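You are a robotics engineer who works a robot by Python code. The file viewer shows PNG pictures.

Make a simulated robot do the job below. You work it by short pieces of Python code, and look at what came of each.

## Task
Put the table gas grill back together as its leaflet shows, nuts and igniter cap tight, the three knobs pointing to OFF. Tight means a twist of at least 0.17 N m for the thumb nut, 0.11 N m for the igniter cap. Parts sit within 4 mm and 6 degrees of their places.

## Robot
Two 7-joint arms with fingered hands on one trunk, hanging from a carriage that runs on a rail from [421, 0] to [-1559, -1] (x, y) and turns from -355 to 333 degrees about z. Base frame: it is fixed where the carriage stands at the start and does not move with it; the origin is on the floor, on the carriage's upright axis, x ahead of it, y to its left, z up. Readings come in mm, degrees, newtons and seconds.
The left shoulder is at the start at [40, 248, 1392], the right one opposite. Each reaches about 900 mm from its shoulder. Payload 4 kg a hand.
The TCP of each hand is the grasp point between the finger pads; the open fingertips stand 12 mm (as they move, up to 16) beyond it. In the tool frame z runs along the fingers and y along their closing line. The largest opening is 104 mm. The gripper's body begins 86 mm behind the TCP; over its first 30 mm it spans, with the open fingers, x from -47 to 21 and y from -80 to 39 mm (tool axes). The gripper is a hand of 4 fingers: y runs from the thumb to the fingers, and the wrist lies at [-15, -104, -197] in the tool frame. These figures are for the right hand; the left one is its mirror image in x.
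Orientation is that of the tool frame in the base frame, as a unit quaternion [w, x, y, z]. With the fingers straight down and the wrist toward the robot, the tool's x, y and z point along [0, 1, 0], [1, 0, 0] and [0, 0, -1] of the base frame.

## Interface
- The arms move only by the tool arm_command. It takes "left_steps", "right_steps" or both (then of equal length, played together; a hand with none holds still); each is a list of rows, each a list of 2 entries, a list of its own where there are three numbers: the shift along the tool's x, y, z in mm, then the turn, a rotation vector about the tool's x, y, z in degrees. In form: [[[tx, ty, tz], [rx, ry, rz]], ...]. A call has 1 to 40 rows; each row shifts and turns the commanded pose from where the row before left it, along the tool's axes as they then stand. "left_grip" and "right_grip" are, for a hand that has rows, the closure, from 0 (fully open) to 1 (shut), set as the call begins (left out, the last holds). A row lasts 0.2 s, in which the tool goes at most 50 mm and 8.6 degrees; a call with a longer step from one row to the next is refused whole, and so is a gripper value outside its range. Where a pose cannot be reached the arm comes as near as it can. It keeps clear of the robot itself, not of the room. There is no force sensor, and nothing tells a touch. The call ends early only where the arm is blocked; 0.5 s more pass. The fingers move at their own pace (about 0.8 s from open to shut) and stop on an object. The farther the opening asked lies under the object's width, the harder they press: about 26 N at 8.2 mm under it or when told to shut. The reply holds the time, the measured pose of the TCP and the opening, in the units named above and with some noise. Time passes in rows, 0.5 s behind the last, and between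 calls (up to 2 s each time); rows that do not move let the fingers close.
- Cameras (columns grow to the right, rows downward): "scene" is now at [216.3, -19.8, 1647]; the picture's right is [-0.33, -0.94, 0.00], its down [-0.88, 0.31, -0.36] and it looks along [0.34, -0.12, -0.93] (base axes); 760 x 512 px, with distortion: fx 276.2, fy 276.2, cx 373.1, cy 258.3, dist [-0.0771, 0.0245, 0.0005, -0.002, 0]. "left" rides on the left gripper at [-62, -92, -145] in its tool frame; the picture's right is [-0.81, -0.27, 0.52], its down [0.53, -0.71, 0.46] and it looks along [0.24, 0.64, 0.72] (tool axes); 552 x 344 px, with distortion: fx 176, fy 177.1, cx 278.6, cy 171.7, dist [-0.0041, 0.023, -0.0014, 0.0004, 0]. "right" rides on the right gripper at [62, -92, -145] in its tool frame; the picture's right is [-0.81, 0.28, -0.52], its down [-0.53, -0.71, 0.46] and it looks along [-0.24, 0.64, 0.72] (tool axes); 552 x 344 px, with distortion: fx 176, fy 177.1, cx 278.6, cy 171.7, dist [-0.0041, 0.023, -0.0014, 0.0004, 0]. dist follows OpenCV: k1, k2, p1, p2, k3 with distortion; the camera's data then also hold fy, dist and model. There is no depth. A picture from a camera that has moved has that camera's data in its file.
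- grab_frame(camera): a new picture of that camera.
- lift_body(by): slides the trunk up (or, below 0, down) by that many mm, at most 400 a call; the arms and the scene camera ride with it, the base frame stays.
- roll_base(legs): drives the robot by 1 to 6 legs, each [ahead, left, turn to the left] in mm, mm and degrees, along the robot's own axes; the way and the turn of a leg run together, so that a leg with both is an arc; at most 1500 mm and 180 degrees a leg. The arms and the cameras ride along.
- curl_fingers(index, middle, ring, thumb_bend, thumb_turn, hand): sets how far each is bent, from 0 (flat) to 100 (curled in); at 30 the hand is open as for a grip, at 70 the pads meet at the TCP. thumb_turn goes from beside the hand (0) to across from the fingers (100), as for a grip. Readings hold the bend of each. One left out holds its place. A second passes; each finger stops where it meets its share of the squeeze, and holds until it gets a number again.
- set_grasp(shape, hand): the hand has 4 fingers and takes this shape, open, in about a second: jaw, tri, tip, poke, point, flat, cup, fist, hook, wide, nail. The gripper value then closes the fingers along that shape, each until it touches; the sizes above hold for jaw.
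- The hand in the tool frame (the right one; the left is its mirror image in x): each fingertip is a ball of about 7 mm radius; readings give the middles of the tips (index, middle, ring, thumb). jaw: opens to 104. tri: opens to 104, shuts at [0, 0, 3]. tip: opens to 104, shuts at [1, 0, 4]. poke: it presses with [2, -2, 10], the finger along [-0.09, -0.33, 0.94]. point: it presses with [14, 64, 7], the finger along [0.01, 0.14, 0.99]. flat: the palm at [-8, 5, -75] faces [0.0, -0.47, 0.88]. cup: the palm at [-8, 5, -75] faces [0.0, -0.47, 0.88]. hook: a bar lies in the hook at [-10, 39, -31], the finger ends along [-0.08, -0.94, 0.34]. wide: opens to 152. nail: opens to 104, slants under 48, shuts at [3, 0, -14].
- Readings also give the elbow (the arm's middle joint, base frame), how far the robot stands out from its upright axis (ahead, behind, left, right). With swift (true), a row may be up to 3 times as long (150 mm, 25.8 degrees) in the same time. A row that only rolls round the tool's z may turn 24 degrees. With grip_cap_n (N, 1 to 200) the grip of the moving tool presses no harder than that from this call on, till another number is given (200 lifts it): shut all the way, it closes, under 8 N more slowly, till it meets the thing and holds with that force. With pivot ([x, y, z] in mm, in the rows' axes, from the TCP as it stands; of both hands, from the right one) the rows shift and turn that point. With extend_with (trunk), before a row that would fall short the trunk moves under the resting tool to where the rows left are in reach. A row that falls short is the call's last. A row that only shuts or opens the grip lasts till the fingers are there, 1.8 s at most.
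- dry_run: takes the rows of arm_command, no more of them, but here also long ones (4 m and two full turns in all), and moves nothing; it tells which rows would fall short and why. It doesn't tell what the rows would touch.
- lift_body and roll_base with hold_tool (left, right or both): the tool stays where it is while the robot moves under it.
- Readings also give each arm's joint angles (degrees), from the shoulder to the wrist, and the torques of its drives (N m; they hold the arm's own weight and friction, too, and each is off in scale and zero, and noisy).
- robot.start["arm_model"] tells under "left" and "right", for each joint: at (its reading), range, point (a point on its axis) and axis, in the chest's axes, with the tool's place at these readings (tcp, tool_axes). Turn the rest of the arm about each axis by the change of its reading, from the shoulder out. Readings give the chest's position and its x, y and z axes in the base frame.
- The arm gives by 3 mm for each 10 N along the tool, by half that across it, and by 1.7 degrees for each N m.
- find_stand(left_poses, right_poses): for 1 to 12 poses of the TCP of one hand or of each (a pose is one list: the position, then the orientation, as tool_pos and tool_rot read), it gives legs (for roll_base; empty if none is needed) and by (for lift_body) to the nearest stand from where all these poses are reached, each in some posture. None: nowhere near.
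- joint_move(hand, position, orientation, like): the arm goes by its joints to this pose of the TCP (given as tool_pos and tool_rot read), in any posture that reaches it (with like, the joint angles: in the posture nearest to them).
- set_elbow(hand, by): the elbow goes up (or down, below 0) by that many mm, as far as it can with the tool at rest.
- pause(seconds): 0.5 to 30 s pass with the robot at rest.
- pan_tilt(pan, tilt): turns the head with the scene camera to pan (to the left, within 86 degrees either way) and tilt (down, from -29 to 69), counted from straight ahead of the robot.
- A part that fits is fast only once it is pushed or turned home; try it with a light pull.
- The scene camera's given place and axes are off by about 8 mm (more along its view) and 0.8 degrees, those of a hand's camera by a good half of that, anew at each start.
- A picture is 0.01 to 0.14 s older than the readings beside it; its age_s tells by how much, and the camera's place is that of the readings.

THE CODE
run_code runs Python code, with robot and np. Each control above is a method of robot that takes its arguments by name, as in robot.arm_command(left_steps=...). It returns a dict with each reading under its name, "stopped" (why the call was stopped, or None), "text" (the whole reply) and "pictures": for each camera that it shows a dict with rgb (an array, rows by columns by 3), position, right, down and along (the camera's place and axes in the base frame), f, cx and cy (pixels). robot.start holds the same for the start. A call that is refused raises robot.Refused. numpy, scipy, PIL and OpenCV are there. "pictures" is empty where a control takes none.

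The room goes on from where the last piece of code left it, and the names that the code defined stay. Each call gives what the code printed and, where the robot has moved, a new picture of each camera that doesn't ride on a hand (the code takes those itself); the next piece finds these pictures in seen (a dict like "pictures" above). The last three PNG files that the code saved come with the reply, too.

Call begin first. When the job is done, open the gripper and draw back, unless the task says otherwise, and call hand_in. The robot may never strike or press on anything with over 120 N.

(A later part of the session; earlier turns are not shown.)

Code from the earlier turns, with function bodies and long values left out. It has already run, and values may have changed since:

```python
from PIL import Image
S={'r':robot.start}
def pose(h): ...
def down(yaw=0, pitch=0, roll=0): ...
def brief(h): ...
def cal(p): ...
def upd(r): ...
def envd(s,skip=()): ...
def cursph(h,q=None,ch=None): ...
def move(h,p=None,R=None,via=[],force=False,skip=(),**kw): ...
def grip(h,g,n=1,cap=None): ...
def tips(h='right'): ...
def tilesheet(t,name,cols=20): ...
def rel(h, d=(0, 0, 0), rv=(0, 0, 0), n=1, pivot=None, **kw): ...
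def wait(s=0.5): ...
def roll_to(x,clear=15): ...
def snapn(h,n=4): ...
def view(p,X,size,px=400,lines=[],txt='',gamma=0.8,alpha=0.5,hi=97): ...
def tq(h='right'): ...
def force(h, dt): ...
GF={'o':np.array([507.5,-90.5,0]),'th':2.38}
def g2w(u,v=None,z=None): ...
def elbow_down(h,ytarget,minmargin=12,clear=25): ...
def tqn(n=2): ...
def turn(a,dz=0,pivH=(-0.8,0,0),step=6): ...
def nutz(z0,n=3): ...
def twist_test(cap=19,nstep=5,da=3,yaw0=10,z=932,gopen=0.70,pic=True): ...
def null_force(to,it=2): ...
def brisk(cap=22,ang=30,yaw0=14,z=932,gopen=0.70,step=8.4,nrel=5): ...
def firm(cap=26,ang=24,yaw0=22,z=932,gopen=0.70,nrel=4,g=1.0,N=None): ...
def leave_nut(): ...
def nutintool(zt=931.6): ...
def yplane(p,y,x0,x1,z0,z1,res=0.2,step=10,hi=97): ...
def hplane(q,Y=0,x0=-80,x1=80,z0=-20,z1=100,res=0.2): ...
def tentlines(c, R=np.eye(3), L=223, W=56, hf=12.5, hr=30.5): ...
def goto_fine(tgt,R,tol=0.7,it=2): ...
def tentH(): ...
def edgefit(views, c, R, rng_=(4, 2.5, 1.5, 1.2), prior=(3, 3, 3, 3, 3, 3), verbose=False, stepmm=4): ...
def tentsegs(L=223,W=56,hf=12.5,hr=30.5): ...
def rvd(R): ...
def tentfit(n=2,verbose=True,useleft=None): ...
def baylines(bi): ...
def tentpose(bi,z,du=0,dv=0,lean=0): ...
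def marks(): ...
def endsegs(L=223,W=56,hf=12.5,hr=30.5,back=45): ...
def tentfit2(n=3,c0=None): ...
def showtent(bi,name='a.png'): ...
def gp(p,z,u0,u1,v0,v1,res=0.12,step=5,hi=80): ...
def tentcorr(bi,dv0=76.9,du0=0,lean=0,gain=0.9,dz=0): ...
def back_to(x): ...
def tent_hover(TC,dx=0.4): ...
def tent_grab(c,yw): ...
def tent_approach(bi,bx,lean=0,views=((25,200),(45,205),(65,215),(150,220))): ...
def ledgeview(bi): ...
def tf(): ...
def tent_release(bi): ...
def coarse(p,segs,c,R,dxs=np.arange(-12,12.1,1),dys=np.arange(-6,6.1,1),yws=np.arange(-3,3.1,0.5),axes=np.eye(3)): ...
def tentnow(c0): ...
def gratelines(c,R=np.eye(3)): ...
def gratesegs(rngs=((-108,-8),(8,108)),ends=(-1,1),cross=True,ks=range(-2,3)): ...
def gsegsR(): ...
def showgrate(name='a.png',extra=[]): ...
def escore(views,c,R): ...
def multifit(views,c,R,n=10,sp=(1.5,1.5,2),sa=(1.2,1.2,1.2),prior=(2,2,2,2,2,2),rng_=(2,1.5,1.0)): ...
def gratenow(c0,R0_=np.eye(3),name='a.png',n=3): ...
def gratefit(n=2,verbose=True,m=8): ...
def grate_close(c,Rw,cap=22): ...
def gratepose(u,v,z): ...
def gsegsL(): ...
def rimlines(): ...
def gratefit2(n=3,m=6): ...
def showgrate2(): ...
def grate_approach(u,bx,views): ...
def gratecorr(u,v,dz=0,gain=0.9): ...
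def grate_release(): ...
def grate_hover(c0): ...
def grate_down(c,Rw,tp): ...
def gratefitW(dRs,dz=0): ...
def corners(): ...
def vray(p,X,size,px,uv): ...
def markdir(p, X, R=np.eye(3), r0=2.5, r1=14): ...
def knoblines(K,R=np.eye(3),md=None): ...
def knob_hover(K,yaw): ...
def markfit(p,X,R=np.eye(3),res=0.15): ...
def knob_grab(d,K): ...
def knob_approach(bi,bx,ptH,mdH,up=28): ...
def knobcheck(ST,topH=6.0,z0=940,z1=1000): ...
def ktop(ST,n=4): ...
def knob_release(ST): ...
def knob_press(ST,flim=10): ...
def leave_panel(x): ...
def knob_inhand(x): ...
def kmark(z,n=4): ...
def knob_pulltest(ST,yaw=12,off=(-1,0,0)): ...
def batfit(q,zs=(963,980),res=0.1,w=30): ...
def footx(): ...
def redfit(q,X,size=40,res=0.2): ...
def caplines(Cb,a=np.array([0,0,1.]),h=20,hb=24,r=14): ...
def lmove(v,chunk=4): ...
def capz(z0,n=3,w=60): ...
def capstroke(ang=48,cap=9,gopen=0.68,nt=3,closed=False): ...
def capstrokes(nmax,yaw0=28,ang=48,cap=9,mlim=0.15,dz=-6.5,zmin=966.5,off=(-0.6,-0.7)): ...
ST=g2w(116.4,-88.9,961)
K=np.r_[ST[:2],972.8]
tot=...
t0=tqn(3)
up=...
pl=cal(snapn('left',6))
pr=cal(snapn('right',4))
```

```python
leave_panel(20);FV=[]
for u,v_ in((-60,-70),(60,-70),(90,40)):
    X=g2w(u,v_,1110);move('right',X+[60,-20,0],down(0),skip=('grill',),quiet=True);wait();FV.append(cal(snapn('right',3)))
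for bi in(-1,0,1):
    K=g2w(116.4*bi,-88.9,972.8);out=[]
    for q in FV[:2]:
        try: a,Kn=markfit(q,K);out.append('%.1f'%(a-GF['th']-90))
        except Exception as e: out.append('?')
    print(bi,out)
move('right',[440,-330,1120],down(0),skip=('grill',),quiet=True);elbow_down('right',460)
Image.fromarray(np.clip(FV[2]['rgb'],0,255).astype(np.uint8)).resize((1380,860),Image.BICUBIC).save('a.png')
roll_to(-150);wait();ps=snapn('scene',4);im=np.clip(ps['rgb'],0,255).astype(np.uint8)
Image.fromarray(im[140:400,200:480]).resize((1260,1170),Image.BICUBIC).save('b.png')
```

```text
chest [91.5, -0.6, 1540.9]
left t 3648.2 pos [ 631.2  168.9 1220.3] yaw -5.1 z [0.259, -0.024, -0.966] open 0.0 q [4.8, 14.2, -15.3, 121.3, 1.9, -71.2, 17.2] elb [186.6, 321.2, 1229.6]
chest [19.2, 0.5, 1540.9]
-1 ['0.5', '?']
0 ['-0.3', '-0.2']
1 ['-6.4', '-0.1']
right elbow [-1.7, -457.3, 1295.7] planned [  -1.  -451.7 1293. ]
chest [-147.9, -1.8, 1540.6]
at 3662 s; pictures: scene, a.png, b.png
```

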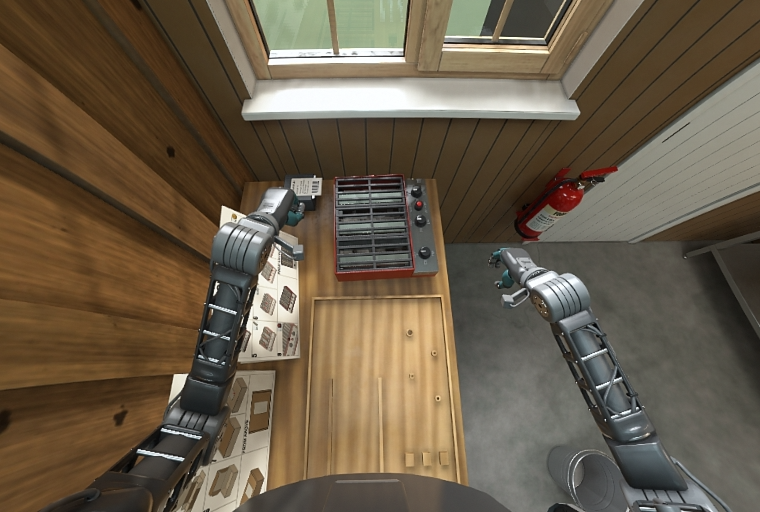

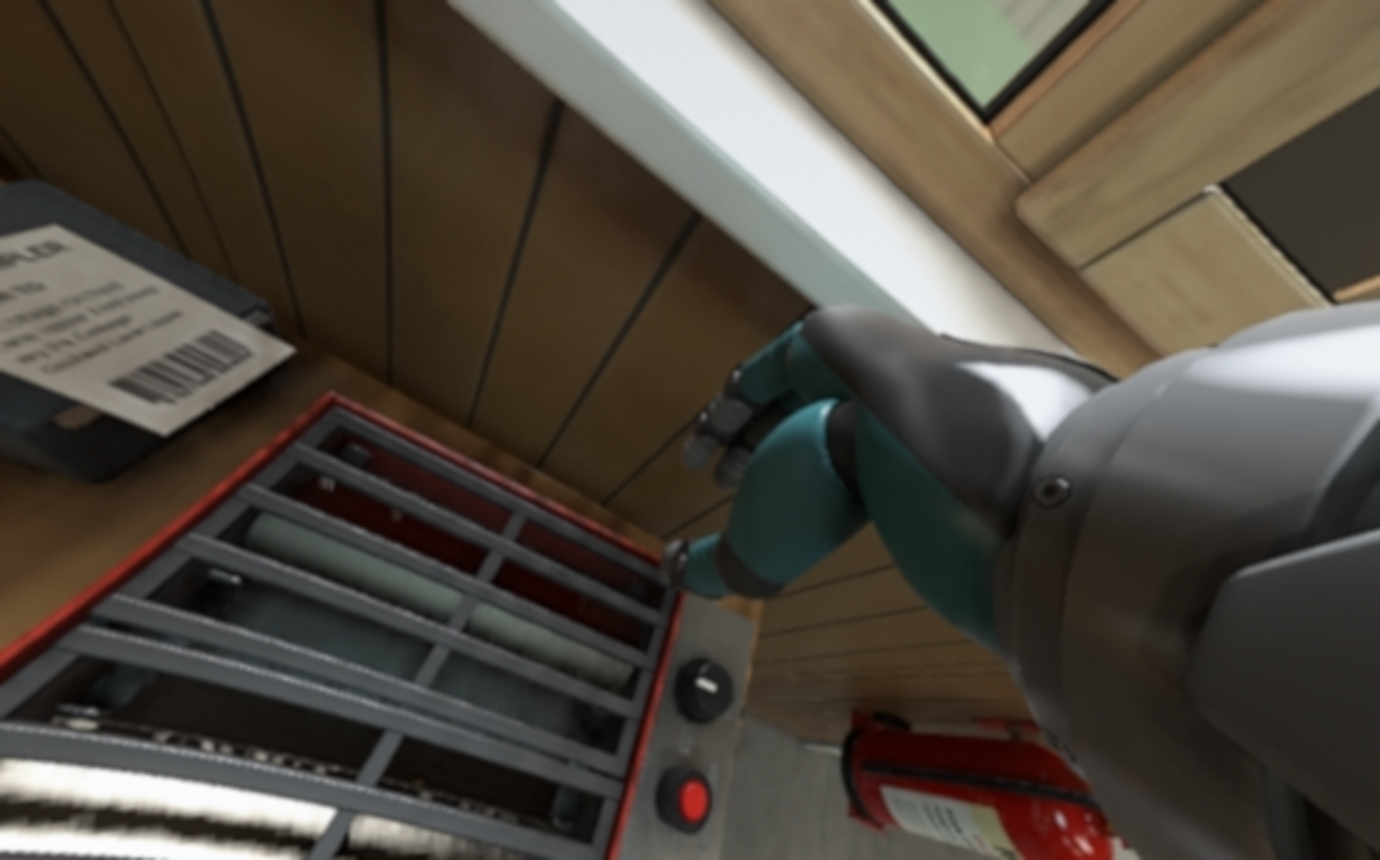

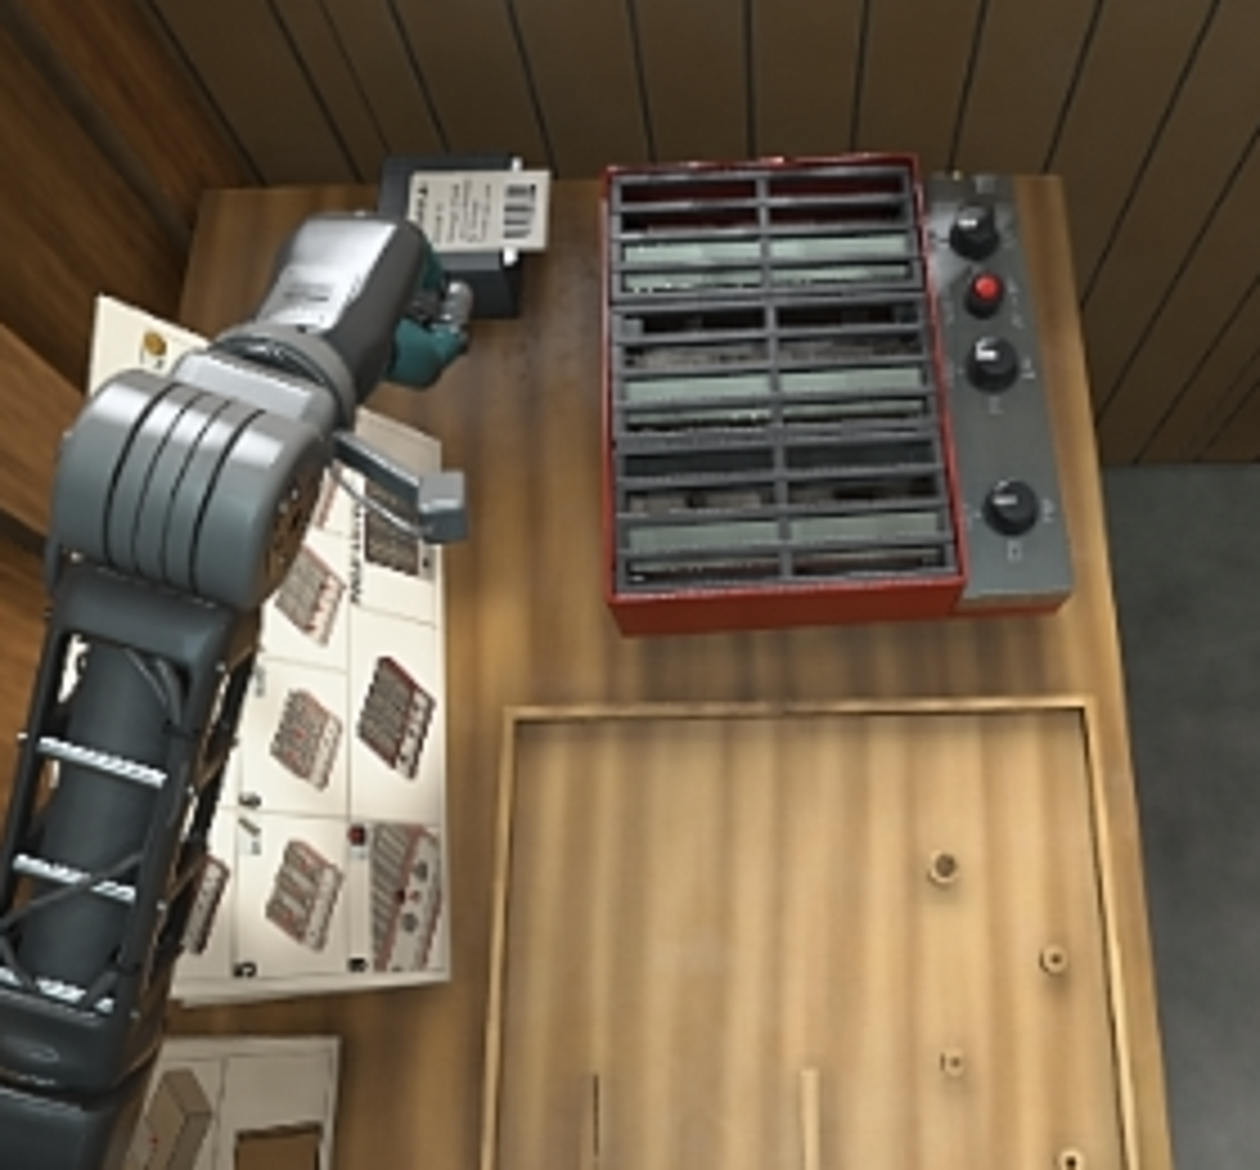

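```python
K=g2w(116.4,-88.9,972.8)
for q in FV: print('%.1f'%(markfit(q,K)[0]-GF['th']-90),'%.1f'%(markdir(q,markfit(q,K)[1])-GF['th']-90),np.round(np.linalg.norm(q['position']-K)))
tilesheet([view(q,K,80,400,knoblines(K,md=GF['th']+90),hi=99.5) for q in FV],'a.png',3)
```

```text
-6.4 -1.5 365.0
-0.1 -0.3 306.0
-1.5 -1.1 344.0
at 3662 s; pictures: a.png
```

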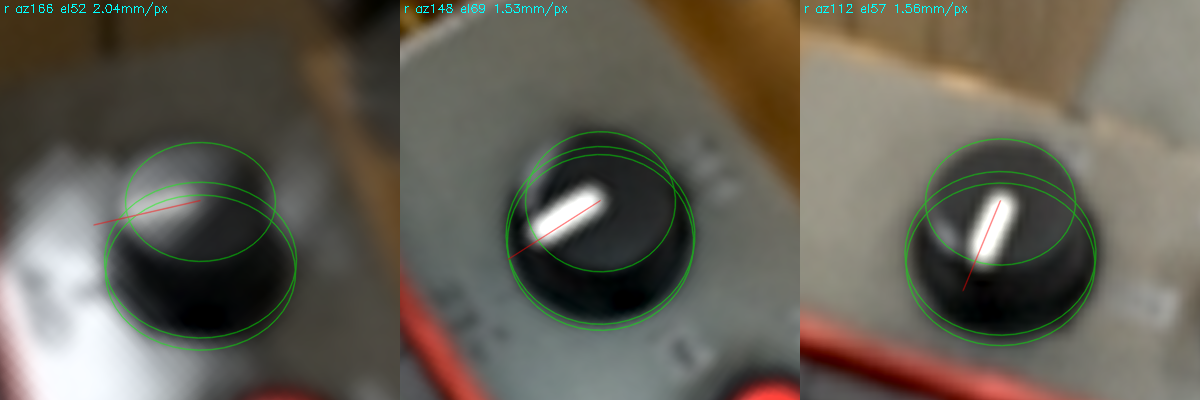

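```python
print({k:round(v) for k,v in envd(cursph('left')).items()})
roll_to(-330);upd(robot.set_grasp(shape='jaw',hand='left'));upd(robot.set_grasp(shape='jaw',hand='right'));upd(robot.pause(seconds=3));brief('left');brief('right')
```

```text
{'table': 248, 'grill': 253, 'sill': 337, 'box': 372, 'rub': 63, 'sill2': 494, 'kettle': 790, 'wallL': 127, 'wallF': 380, 'leaf': 89}
chest [-329.1, 0.4, 1541.2]
left t 3669.3 pos [ 211.4  168.4 1220.8] yaw -5.1 z [0.258, -0.024, -0.966] open 98.3 q [4.9, 14.2, -15.3, 121.3, 1.8, -71.2, 17.2] elb [-232.4, 318.0, 1226.5]
right t 3669.3 pos [  87.9 -331.8 1120.1] yaw -0.1 z [0.001, -0.001, -1.0] open 97.6 q [-20.5, 39.7, 0.2, 125.0, 22.9, -62.9, 23.8] elb [-353.0, -455.7, 1296.3]
at 3670 s; pictures: scene
```

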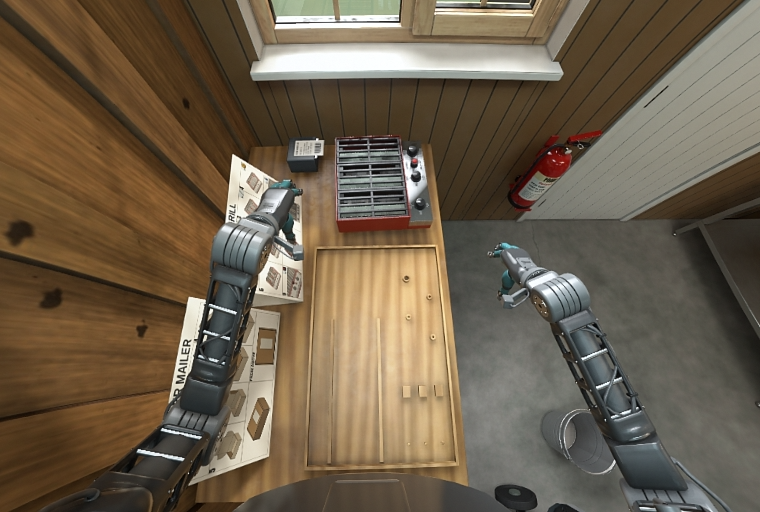

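Request:
hand_in()

```text
Handed in.
```

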